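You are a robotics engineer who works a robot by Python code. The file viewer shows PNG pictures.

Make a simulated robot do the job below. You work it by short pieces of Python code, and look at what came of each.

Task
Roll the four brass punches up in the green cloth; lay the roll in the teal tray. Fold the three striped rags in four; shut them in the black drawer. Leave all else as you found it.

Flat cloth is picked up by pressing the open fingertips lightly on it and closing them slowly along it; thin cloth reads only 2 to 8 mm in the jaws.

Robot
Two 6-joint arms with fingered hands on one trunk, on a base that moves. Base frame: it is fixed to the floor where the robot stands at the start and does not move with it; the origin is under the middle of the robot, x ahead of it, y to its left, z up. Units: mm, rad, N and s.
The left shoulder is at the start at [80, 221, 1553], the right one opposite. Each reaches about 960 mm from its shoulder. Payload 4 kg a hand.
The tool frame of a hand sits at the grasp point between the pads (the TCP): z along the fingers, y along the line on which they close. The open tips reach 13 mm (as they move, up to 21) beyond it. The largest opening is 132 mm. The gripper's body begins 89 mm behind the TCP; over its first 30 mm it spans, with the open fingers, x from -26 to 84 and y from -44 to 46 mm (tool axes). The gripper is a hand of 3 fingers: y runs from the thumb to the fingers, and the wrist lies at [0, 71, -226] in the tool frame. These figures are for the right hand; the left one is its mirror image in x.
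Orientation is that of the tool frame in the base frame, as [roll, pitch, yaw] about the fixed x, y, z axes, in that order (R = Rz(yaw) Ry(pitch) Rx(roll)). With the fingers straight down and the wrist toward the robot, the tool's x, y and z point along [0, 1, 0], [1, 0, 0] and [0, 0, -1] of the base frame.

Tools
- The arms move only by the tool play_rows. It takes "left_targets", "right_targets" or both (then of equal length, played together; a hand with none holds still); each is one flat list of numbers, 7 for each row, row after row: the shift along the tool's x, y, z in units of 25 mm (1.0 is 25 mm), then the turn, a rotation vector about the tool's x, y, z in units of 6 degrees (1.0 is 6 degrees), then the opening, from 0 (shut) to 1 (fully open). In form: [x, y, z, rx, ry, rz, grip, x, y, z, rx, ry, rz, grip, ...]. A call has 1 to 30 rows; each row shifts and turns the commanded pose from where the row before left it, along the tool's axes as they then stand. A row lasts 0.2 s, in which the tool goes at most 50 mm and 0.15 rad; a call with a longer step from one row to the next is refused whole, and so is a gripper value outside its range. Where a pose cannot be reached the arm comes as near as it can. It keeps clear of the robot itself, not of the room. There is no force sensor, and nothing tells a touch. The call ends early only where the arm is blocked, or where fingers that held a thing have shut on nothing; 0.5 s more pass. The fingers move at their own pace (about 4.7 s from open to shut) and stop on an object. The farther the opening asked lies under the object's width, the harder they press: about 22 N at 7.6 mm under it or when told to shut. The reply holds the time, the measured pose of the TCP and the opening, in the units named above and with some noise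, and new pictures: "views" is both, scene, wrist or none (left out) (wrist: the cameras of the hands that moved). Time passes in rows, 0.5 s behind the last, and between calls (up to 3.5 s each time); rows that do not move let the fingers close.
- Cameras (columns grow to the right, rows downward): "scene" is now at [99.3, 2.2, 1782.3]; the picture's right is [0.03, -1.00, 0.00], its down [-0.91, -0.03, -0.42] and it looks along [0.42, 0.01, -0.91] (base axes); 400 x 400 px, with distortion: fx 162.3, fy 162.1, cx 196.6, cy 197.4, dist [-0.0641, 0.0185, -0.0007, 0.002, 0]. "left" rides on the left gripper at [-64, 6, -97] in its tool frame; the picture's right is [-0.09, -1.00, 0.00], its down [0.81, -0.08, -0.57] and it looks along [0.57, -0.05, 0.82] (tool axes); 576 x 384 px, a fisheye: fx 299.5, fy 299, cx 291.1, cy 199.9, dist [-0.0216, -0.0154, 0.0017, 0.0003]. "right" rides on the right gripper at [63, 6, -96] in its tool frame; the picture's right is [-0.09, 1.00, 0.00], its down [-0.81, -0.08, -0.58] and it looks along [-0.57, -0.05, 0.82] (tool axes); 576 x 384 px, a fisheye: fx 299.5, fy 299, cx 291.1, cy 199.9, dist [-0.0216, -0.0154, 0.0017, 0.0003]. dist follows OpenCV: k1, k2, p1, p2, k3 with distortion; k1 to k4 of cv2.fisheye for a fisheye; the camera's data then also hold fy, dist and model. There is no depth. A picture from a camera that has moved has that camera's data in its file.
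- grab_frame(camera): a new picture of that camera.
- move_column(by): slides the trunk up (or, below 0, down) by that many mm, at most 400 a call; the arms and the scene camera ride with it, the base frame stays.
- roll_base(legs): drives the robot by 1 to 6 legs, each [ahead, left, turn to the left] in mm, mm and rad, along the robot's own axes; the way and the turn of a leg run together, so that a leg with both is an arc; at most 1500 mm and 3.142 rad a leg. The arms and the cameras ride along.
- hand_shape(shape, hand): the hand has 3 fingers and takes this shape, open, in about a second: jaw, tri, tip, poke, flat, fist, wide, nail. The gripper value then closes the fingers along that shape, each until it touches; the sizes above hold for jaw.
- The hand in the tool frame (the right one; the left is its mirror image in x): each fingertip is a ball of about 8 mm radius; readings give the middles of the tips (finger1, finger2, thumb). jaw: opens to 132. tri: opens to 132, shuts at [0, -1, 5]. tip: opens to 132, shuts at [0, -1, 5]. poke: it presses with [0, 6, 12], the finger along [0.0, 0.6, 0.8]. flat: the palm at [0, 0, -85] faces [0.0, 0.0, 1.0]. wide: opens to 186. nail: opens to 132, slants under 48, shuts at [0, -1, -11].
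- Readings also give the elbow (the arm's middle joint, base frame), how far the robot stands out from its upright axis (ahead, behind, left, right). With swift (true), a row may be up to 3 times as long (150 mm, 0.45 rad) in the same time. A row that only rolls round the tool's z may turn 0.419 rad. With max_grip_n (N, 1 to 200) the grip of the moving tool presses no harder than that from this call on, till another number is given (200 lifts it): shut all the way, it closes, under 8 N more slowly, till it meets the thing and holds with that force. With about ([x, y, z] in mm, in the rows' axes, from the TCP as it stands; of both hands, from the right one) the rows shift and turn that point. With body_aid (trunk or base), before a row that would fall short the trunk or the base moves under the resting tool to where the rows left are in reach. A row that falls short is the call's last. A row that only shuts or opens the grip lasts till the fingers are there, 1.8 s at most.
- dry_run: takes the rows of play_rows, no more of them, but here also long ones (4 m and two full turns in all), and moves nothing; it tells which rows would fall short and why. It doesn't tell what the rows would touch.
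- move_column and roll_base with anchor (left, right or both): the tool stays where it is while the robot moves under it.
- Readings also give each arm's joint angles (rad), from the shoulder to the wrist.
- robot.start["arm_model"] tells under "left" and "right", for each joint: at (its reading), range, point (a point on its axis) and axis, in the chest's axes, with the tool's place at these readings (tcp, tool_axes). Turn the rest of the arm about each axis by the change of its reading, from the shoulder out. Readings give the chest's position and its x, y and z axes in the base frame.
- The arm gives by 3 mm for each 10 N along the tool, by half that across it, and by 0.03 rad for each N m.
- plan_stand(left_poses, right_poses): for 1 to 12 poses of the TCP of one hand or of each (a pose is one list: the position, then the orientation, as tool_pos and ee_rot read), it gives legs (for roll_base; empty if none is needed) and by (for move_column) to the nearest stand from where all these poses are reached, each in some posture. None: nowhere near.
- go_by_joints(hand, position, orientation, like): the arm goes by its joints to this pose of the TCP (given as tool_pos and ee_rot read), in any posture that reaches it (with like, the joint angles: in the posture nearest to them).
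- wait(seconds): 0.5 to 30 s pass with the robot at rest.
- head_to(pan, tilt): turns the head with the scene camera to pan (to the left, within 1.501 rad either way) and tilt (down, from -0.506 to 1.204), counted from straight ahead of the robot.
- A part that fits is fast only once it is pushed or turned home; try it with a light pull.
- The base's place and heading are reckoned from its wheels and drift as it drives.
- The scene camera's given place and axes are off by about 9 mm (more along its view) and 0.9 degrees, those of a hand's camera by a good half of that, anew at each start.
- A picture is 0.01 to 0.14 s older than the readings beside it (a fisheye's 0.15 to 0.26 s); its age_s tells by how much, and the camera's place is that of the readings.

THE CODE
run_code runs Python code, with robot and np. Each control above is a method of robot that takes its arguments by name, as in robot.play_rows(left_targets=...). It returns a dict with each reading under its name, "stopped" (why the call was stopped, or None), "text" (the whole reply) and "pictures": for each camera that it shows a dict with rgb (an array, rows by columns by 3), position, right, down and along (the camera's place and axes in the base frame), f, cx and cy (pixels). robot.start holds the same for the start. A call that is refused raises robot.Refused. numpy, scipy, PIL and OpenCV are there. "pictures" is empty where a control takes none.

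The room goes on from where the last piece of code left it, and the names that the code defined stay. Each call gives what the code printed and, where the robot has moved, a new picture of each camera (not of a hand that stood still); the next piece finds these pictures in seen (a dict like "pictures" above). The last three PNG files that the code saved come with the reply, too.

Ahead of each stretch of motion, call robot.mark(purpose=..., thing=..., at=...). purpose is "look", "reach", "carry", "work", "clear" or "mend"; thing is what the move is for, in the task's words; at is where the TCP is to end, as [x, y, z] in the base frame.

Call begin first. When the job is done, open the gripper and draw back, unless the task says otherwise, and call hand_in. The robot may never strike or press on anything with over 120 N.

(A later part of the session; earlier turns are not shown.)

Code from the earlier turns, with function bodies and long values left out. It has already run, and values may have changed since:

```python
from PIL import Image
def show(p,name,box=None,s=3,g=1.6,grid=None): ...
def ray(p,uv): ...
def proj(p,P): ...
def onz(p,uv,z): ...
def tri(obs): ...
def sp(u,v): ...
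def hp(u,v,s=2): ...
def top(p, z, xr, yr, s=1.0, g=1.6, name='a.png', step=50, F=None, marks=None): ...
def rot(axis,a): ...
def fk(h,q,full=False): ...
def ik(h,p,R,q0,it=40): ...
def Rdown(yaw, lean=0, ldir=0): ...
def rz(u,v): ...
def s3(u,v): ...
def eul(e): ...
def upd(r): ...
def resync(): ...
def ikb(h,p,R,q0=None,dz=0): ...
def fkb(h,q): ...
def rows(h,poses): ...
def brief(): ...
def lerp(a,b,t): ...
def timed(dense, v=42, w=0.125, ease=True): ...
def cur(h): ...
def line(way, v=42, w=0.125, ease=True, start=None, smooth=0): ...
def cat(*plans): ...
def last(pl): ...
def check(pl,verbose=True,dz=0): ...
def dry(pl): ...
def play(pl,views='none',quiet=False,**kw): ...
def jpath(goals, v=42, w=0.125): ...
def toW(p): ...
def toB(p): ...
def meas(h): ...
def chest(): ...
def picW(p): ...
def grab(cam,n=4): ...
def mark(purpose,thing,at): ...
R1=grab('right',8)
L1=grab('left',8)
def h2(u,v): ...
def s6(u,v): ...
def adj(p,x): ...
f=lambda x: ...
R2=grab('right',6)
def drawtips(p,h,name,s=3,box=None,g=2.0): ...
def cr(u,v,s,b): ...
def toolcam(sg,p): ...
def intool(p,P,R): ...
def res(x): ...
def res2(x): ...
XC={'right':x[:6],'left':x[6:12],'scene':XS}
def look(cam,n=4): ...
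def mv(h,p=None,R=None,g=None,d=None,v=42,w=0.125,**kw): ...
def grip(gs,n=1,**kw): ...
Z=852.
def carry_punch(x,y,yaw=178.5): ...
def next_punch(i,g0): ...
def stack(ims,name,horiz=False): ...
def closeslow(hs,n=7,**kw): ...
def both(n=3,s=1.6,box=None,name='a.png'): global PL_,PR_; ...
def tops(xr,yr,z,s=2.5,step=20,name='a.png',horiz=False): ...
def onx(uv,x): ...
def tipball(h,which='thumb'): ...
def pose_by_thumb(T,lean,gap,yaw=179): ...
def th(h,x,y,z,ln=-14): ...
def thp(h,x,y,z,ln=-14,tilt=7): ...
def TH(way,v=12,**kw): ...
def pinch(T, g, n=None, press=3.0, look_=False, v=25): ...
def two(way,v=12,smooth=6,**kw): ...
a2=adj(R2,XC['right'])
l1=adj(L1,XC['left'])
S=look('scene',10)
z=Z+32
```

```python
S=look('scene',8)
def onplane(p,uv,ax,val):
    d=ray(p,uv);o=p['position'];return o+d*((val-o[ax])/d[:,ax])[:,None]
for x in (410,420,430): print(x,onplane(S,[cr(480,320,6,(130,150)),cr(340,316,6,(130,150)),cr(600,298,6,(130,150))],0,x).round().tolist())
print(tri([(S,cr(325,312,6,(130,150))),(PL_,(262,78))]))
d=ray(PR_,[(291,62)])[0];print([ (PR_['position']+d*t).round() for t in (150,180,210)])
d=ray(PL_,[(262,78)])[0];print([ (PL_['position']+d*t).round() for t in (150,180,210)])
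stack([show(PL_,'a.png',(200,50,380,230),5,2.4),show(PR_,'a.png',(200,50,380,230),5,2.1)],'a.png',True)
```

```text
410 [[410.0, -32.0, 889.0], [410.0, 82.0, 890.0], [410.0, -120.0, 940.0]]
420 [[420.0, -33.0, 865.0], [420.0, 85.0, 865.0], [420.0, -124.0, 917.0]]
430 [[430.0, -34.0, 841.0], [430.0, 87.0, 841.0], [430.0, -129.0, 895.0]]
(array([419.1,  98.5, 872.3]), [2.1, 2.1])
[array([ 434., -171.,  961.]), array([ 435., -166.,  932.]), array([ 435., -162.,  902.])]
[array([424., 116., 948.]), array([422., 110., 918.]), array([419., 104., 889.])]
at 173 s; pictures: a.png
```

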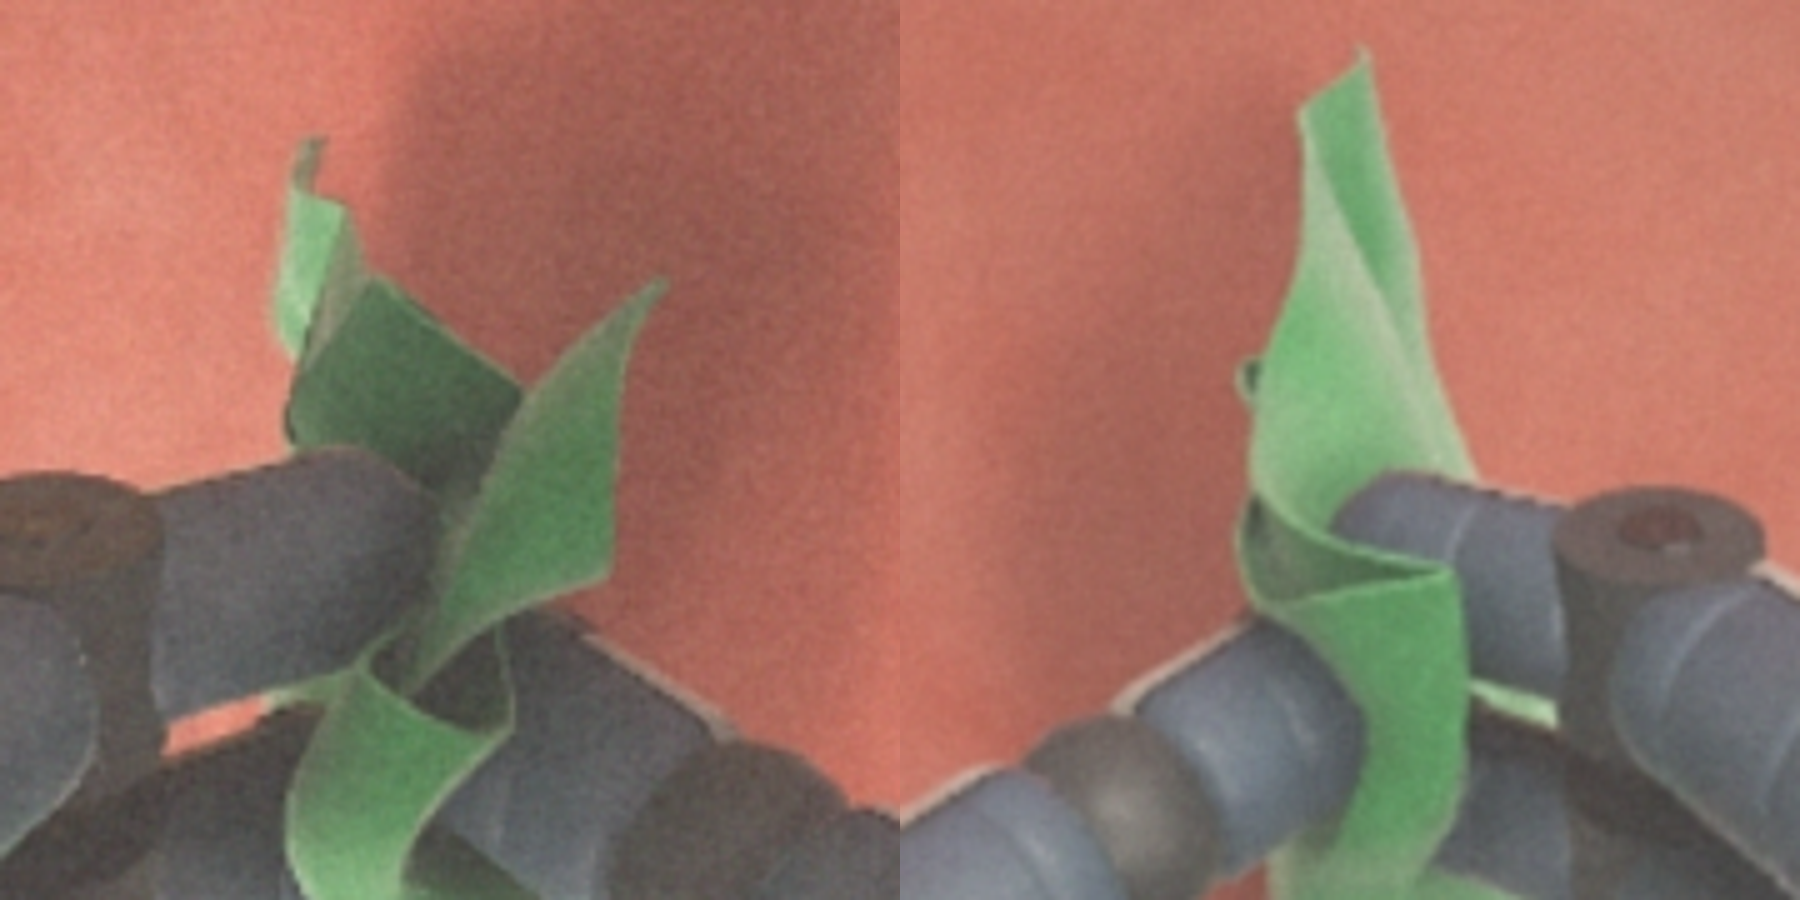

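```python
mark('carry','the roll',[700,-147,878])
way={'right':[([500,-128,1022],Rdown(174,4),0),([700,-147,1022],Rdown(168,16),0),([762,-147,1000],Rdown(168,20),0)],
'left':[([500,78,1022],Rdown(-177,4),0),([700,59,1022],Rdown(-174,16),0),([762,59,1000],Rdown(-174,20),0)]}
pl=line(way,v=22,smooth=8)
way2={'right':[([760,-147,975],Rdown(168,18),0),([700,-147,900],Rdown(168,3),0),([702,-150,876],Rdown(168,0),0)],
'left':[([760,59,975],Rdown(-174,18),0),([700,59,900],Rdown(-174,3),0),([702,64,876],Rdown(-174,0),0)]}
pl2=line(way2,v=10,start=last(pl))
if check(cat(pl,pl2)): play(pl)
both(3,1.6);show(look('scene',6),'b.png',(130,120,290,230),6,2)
```

```text
check right 32 rows margin 0.14 jump 0.09 bad [] qend [-0.15, 0.5, 0.0, 1.19, -0.26, -1.04, -2.73]
check left 32 rows margin 0.19 jump 0.09 bad [] qend [-0.29, 0.56, 0.0, 1.09, -0.3, -1.02, -2.67]
left [762.   58.3 999.4] err [-0.  -0.7 -0.6] rot 0.3 gap 9.9 q [-0.31, 0.55, 0.0, 1.38, -0.41, -0.96, -2.65]
right [ 763.6 -148.2  999.4] err [ 1.6 -1.2 -0.6] rot 0.4 gap 8.1 q [-0.15, 0.5, 0.0, 1.46, -0.32, -0.97, -2.71]
t 176.7 chest z 1406.7 stopped None
at 177 s; pictures: scene, right, left, a.png, b.png
```

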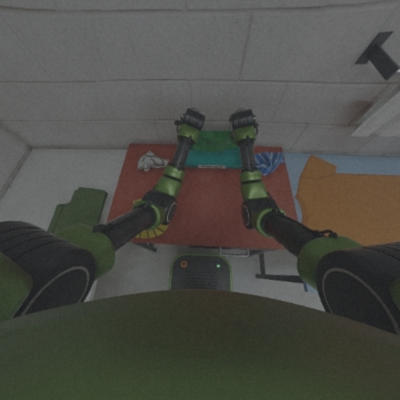

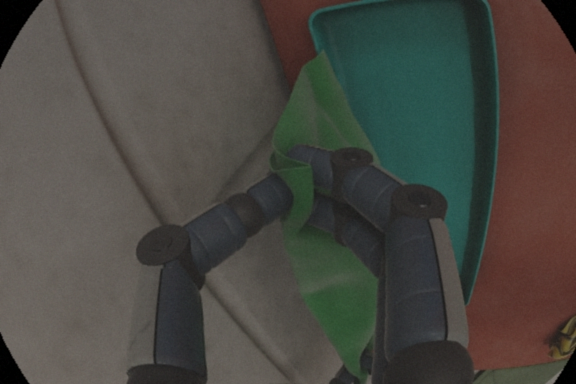

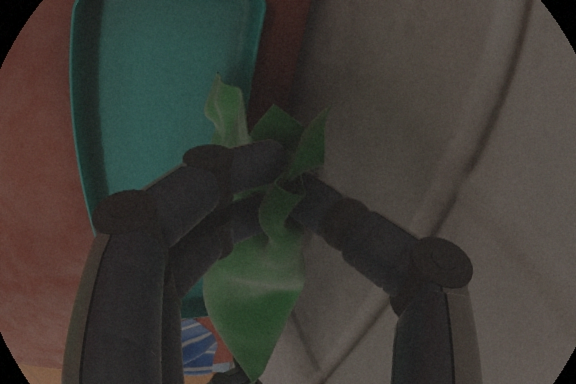

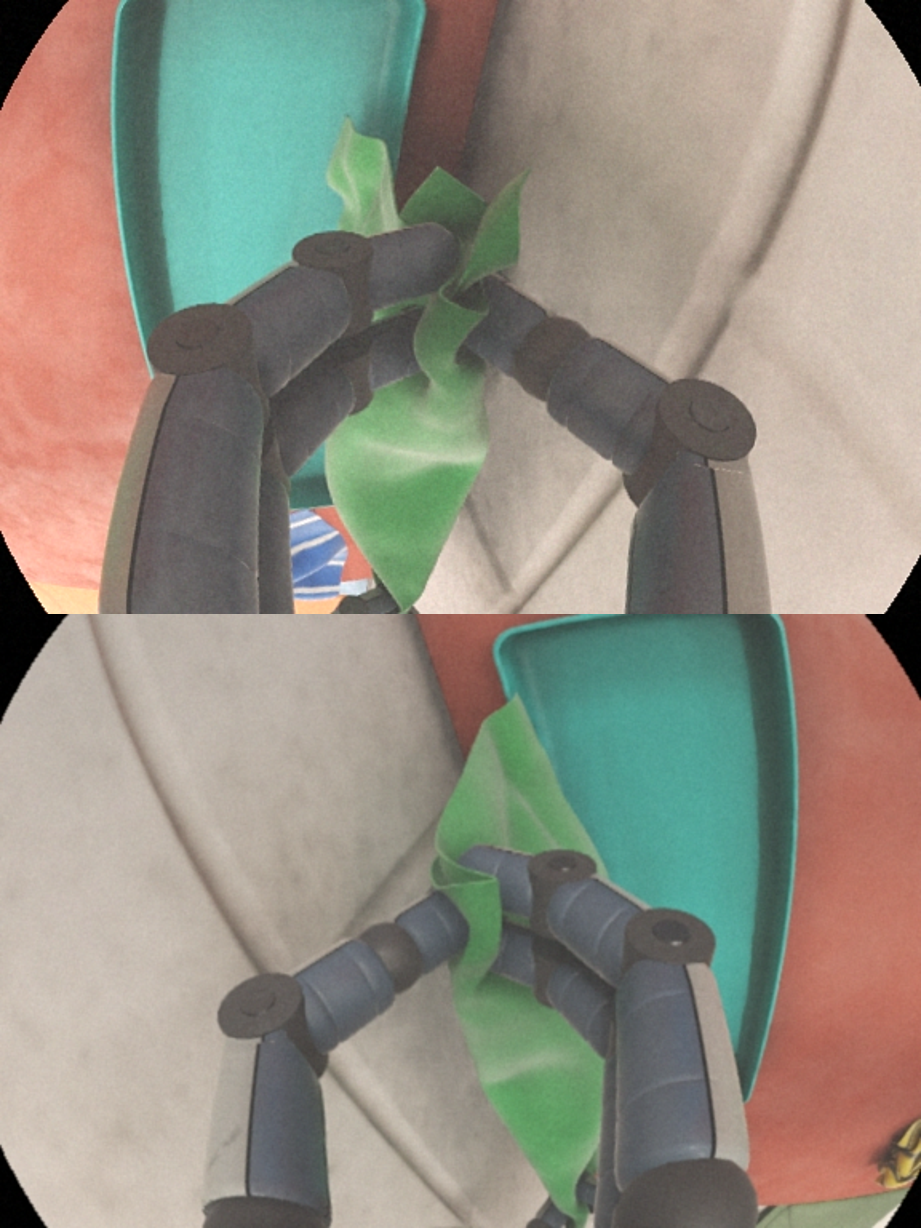

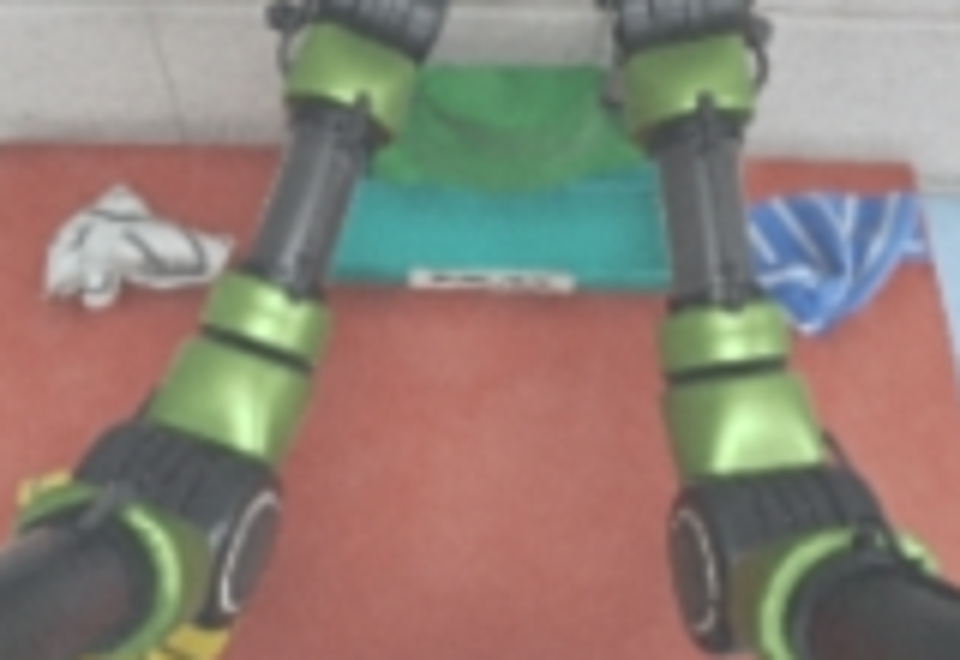

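```python
way2={'right':[([747,-147,985],Rdown(168,17),0),([742,-147,962],Rdown(168,14),0),([698,-147,903],Rdown(168,3),0)],
'left':[([754,59,985],Rdown(-174,17),0),([747,59,962],Rdown(-174,14),0),([698,59,903],Rdown(-174,3),0)]}
two(way2,v=10,smooth=4)
both(3,1.6);show(look('scene',6),'b.png',(130,120,290,230),6,2)
```

```text
left [698.1  58.4 903.7] err [ 0.1 -0.6  0.7] rot 0.2 gap 9.8 q [-0.31, 0.51, 0.0, 1.25, -0.32, -1.08, -2.67]
right [ 698.6 -148.2  903.8] err [ 0.6 -1.2  0.8] rot 0.1 gap 8.1 q [-0.16, 0.45, 0.0, 1.35, -0.27, -1.1, -2.73]
t 181.5 chest z 1406.7 stopped None
at 181 s; pictures: scene, right, left, a.png, b.png
```

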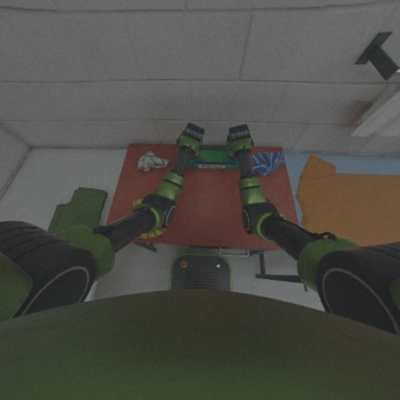

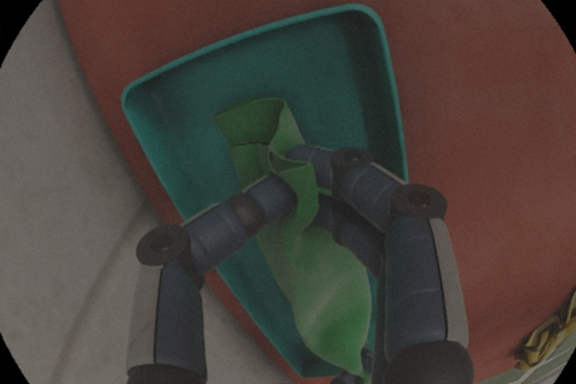

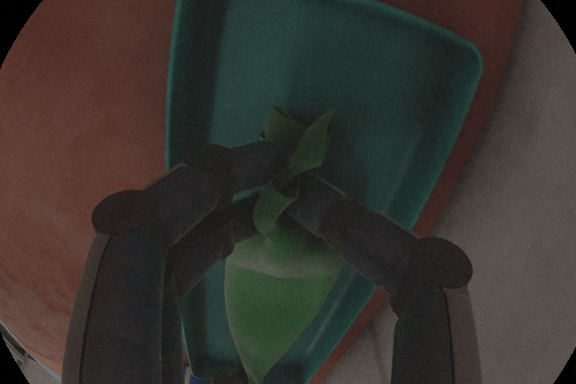

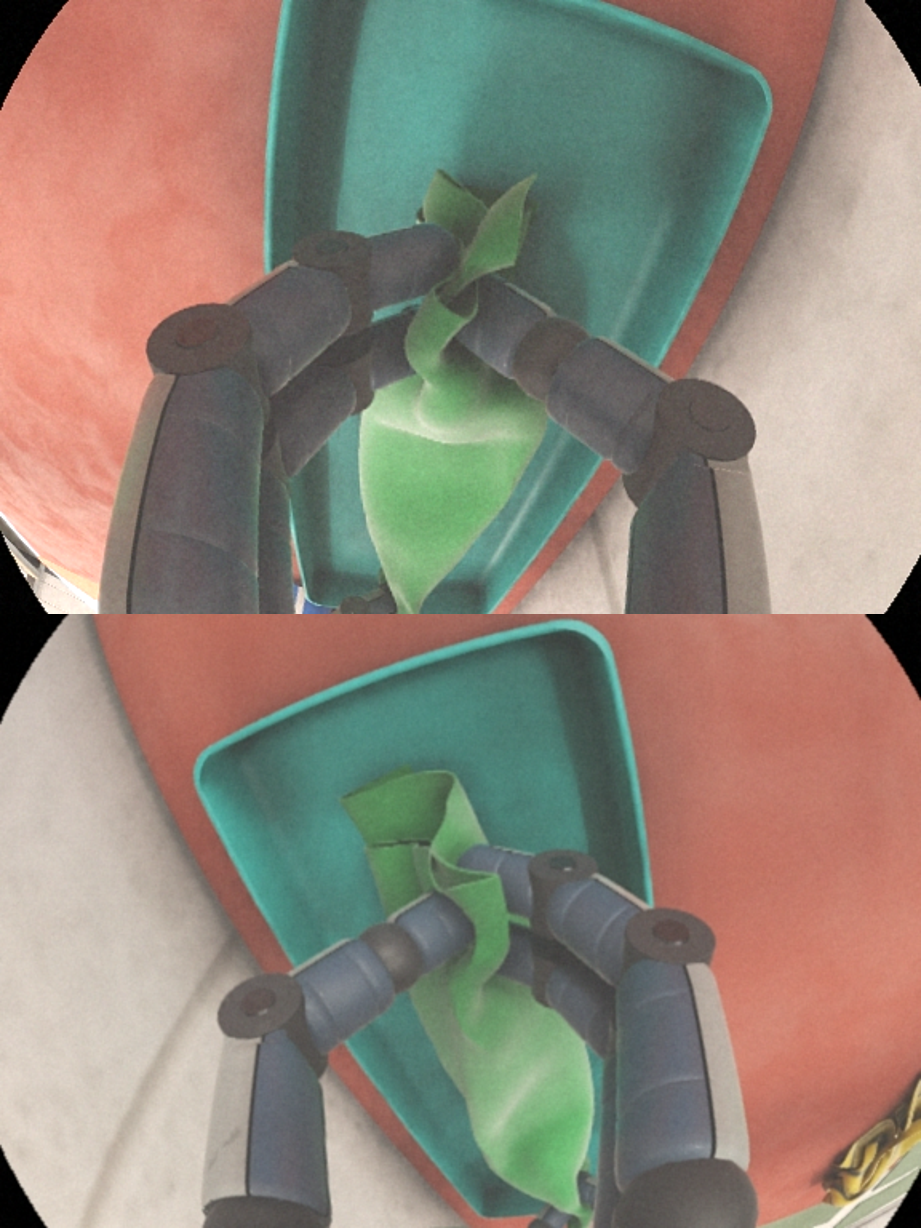

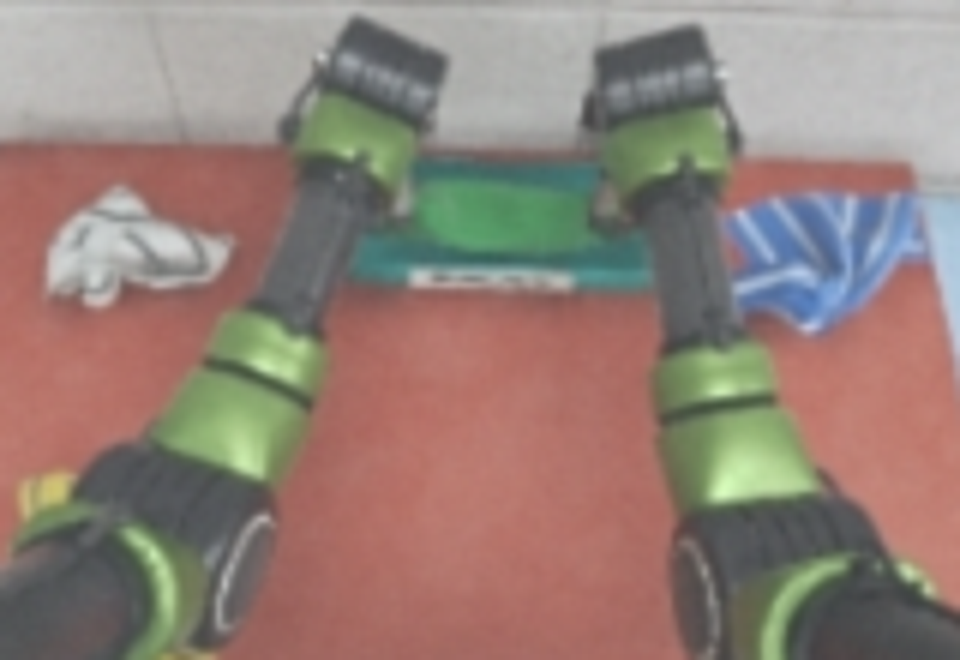

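```python
two({'right':[([701,-152,874],Rdown(170,0),0)],'left':[([701,64,874],Rdown(-175,0),0)]},v=9,quiet=True)
mark('clear','the roll',[690,-165,950])
grip({'left':0.27,'right':0.27},quiet=True)
two({'right':[([701,-155,905],Rdown(169,0),0.35),([680,-175,960],Rdown(166,4),0.6)],'left':[([701,67,905],Rdown(-174,0),0.35),([680,90,960],Rdown(-170,4),0.6)]},v=16)
both(4,1.6);tops((610,800),(-240,160),Z+10,name='b.png')
```

```text
left [679.9  89.5 960.4] err [-0.1 -0.5  0.4] rot 0.2 gap 78.3 q [-0.28, 0.46, 0.0, 1.5, -0.32, -1.25, -2.7]
right [ 680.3 -175.9  960.7] err [ 0.3 -0.9  0.7] rot 0.2 gap 79.0 q [-0.11, 0.42, 0.0, 1.57, -0.25, -1.26, -2.79]
t 186.2 chest z 1406.7 stopped None
at 186 s; pictures: scene, right, left, a.png, b.png
```

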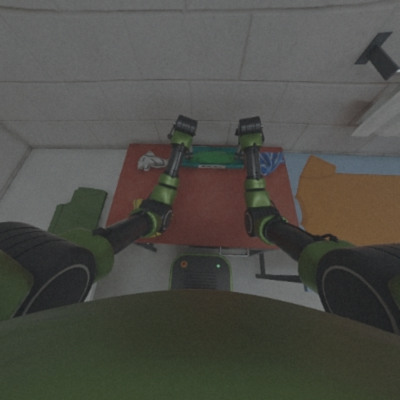

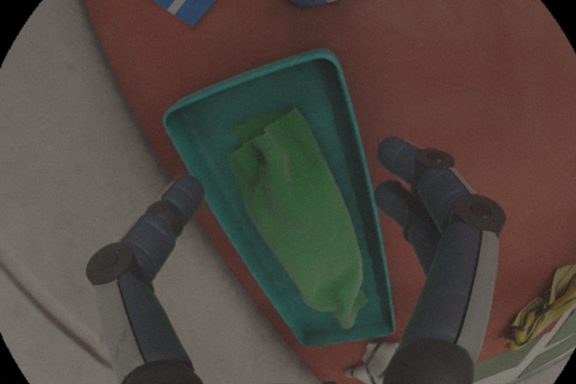

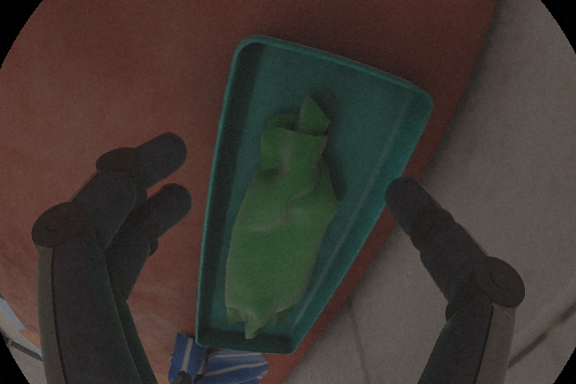

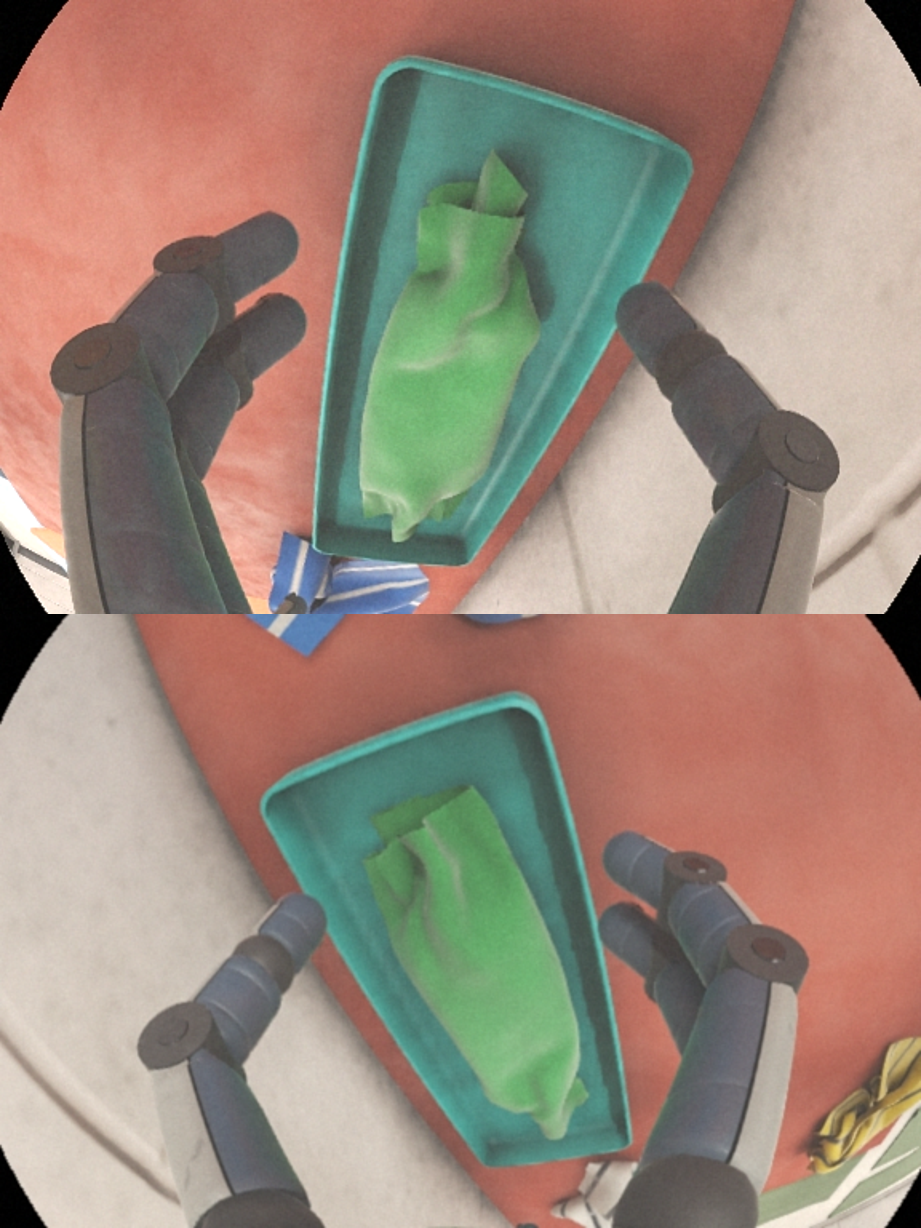

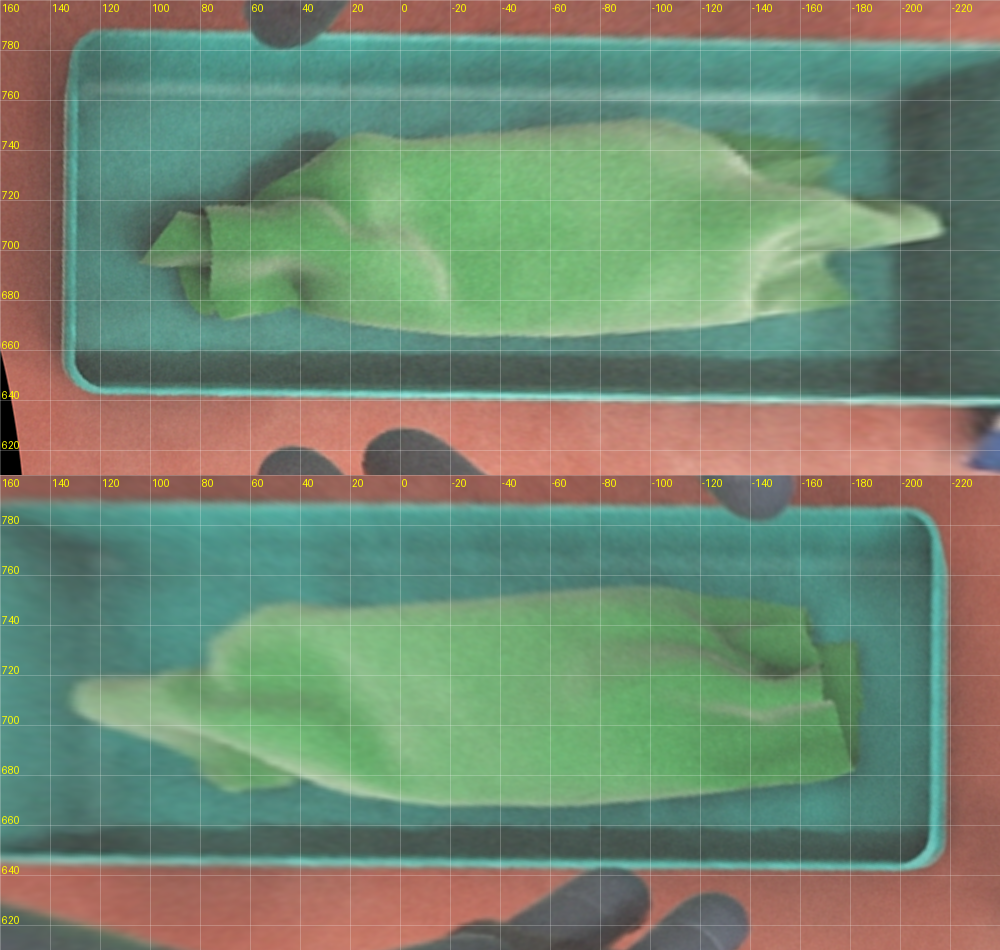

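```python
PL_=look('left',16);PR_=look('right',16)
def enh(p,box,s,lo=20,hi=130):
    a=np.asarray(p['rgb'],float)[box[1]:box[3],box[0]:box[2]];a=np.clip((a-lo)/(hi-lo),0,1)*255
    return Image.fromarray(a.astype('uint8')).resize((int(a.shape[1]*s),int(a.shape[0]*s)),Image.LANCZOS)
stack([enh(PL_,(205,80,365,350),4.4,10,95),enh(PR_,(215,80,385,350),4.4,10,115)],'a.png',True)
```

```text
at 186 s; pictures: a.png
```

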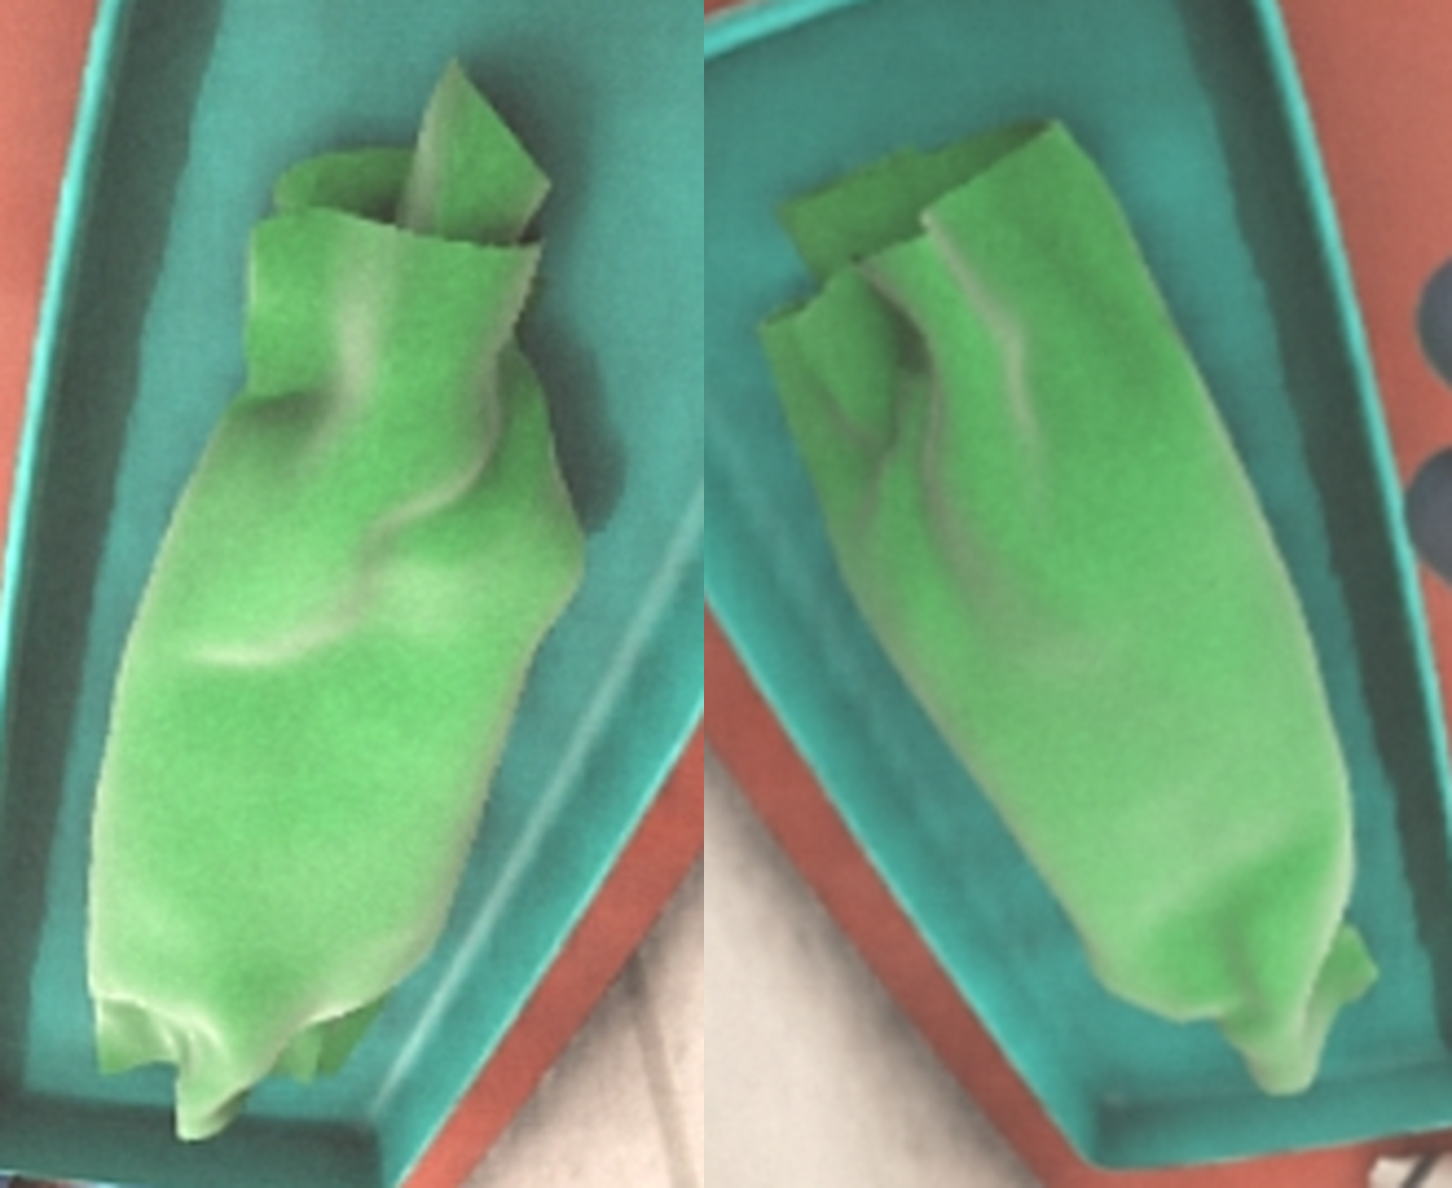

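```python
S=look('scene',16)
stack([enh(R1,(195,195,345,295),7,10,120),enh(R2,(195,180,345,280),7,10,120)],'a.png')
stack([enh(L1,(225,215,375,300),7,10,130),enh(L1,(150,0,410,160),4,10,130)],'b.png')
top(S,Z+8,(200,830),(-500,500),1.3,2.0,name='c.png',step=50)
```

```text
at 186 s; pictures: a.png, b.png, c.png
```

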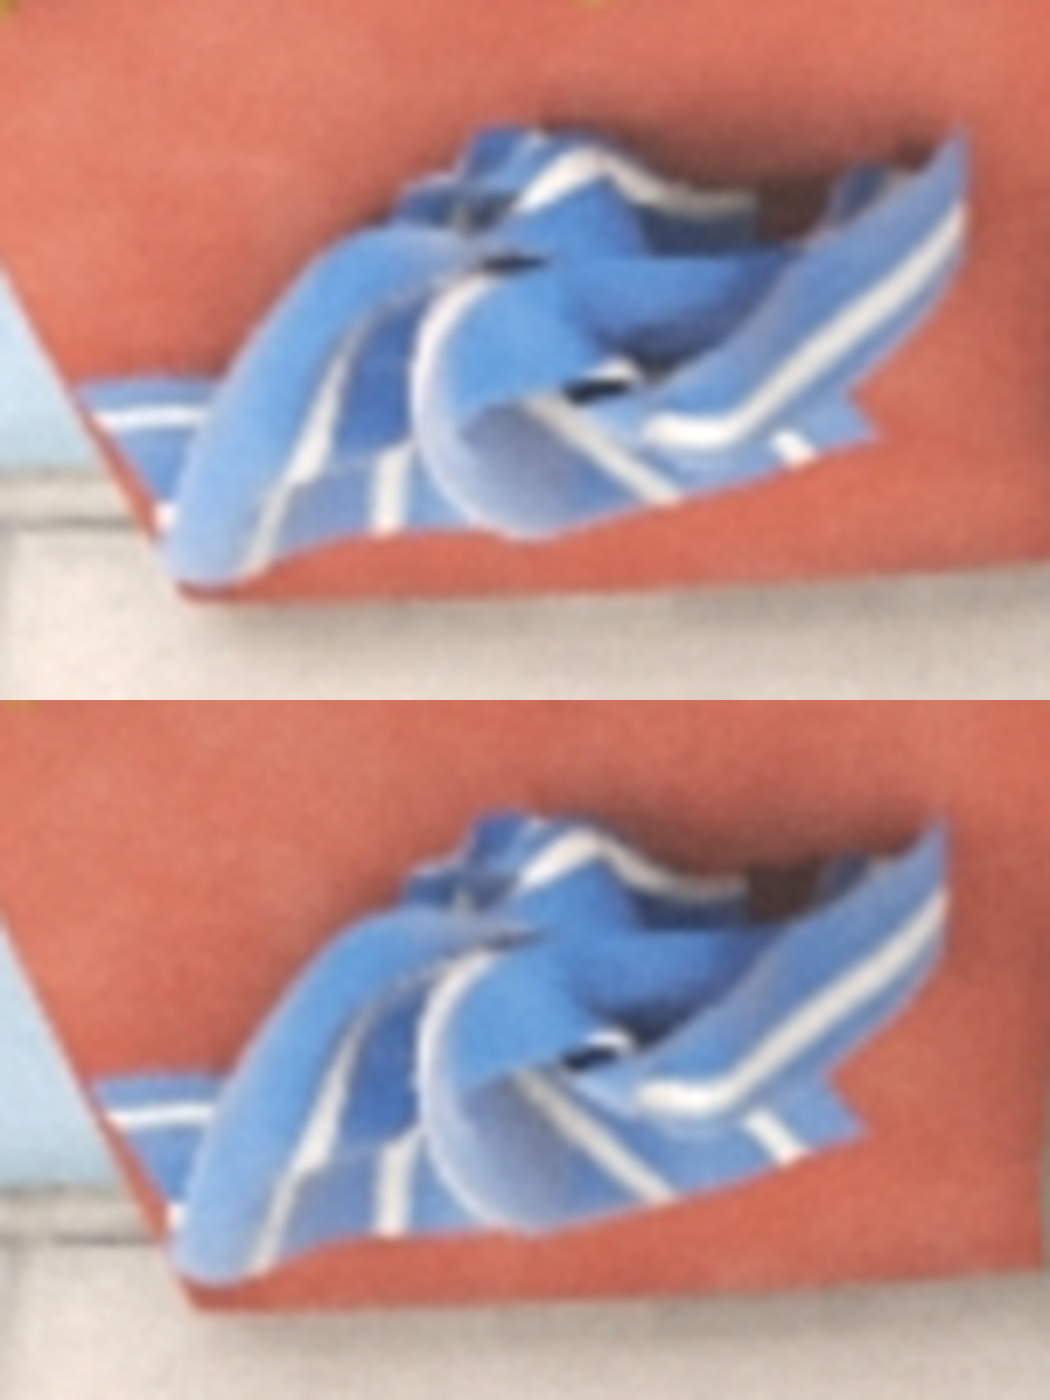

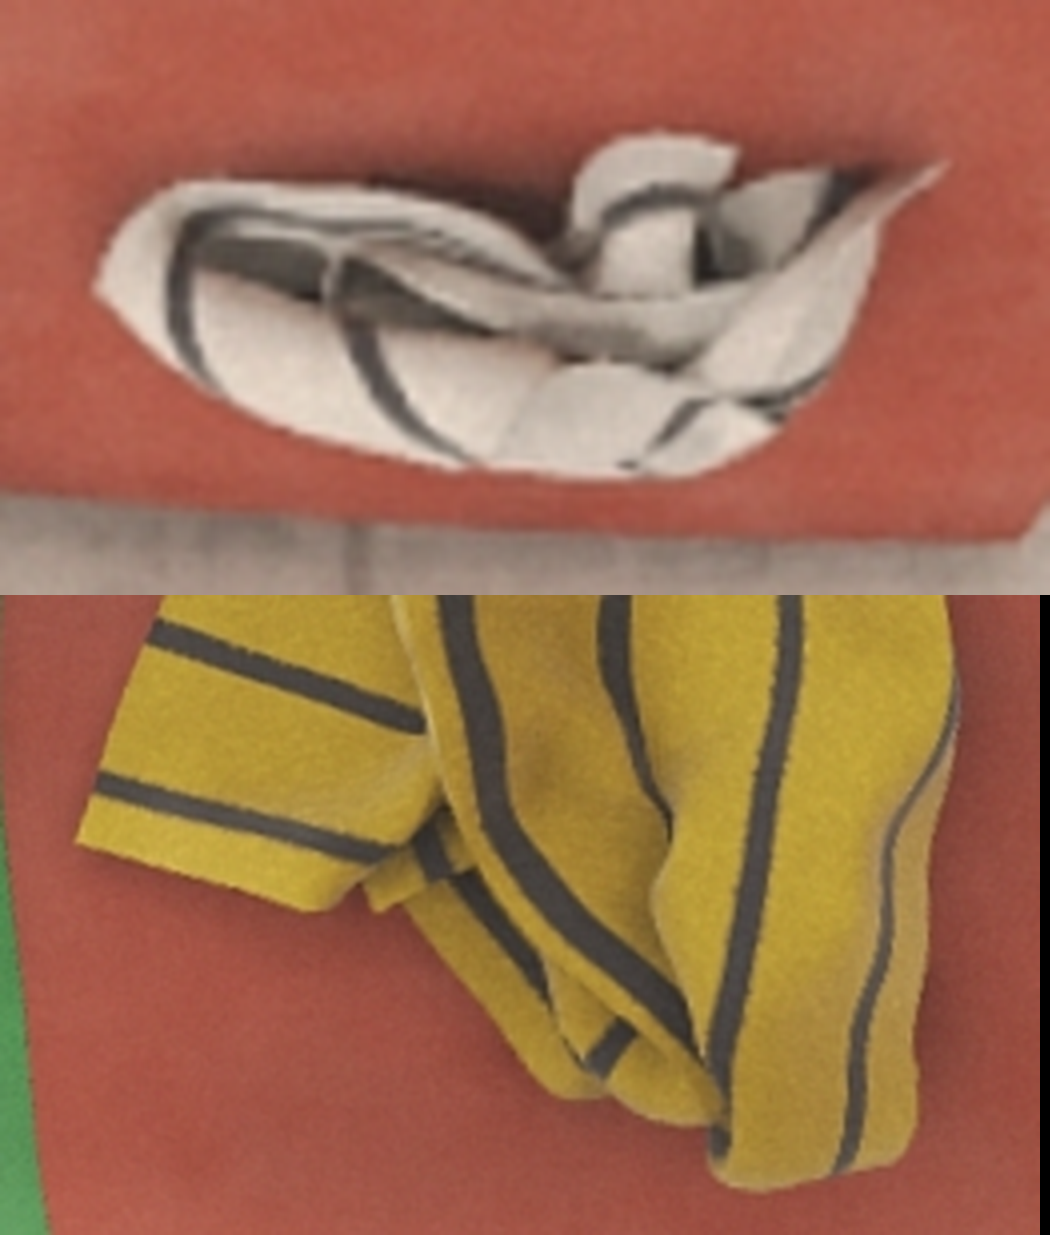

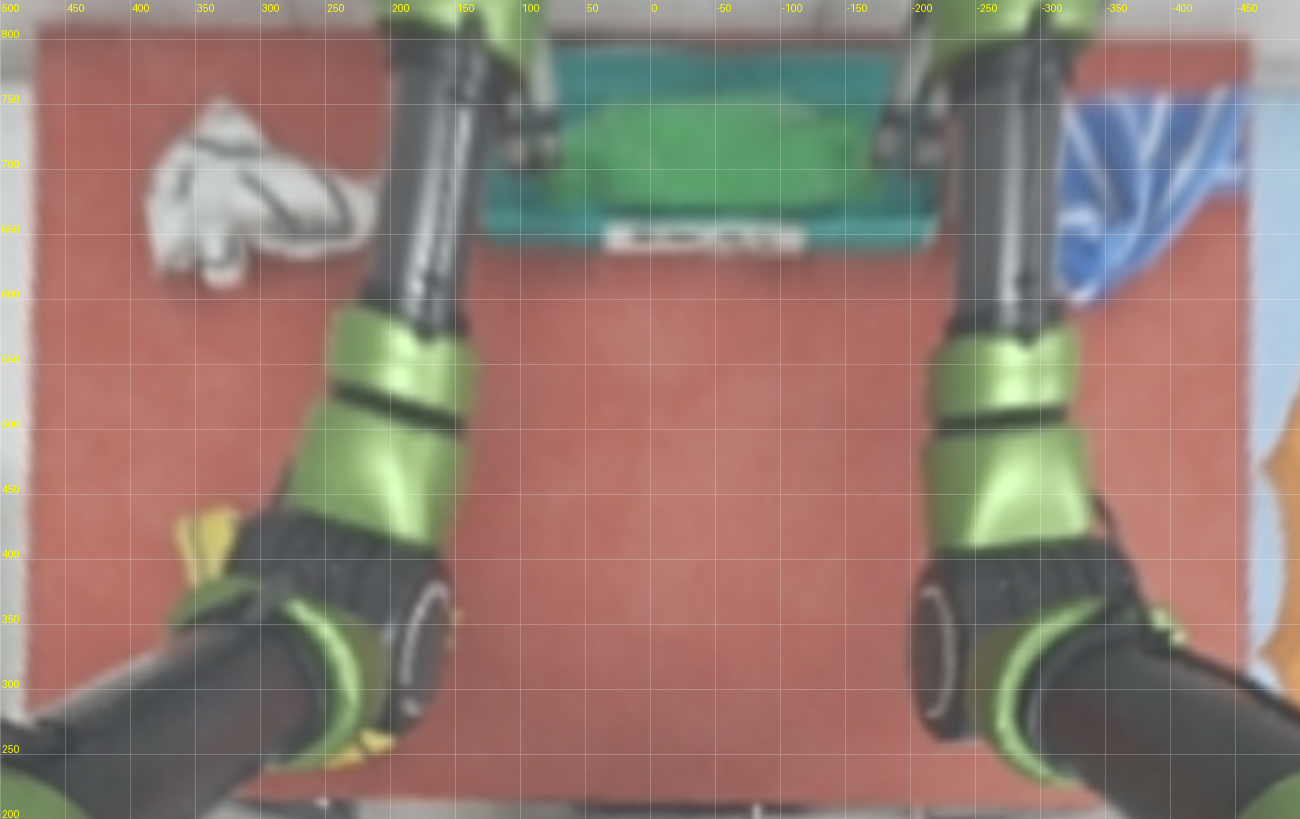

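```python
mark('reach','yellow striped rag',[360,140,950])
way={'right':[([520,-20,975],Rdown(182,2),0.5),([365,135,955],Rdown(205,0),0.5)],'left':[([470,230,980],Rdown(-150,2),0.5),([295,310,955],Rdown(-130,0),0.5)]}
pl=line(way,v=42,smooth=8);check(pl);dry(pl)
```

```text
check right 13 rows margin 0.21 jump 0.09 bad [] qend [-0.97, 0.11, 0.0, 2.0, -0.34, -1.49, -2.68]
check left 13 rows margin 0.02 jump 0.14 bad [] qend [0.19, -0.51, 0.0, 2.55, -0.42, -1.47, -2.54]
every row is in reach
left fingertips at the last pose, as now bent (base frame): [[650.0, 505.0, 951.0], [665.0, 486.0, 951.0], [730.0, 556.0, 952.0]]
right fingertips at the last pose, as now bent (base frame): [[689.0, 317.0, 951.0], [683.0, 340.0, 950.0], [779.0, 353.0, 952.0]]
at 186 s; pictures: scene
```

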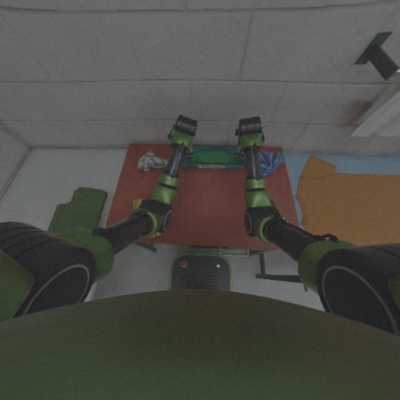

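```python
upd(robot.move_column(by=150));resync()
way={'right':[([520,-20,1040],Rdown(182,2),0.5),([365,135,960],Rdown(205,0),0.5)],'left':[([470,230,1050],Rdown(-150,2),0.5),([295,310,960],Rdown(-130,0),0.5)]}
pl=line(way,v=44,smooth=8)
if check(pl): play(pl)
both(4,1.6);tops((200,480),(80,420),Z+5,3,name='b.png')
```

```text
check right 13 rows margin 0.22 jump 0.09 bad [] qend [-0.97, 0.02, 0.0, 1.67, -0.38, -1.1, -2.53]
check left 13 rows margin 0.32 jump 0.12 bad [] qend [0.19, -0.57, 0.0, 2.15, -0.48, -1.06, -2.33]
left [294.5 309.1 959.8] err [-0.5 -0.9 -0.2] rot 0.3 gap 66.0 q [0.18, -0.58, 0.0, 2.15, -0.49, -1.06, -2.31]
right [364.9 135.2 958.9] err [-0.1  0.2 -1.1] rot 0.2 gap 66.1 q [-0.97, 0.02, 0.0, 1.67, -0.38, -1.1, -2.53]
t 192.5 chest z 1556.3 stopped None
at 192 s; pictures: scene, right, left, a.png, b.png
```

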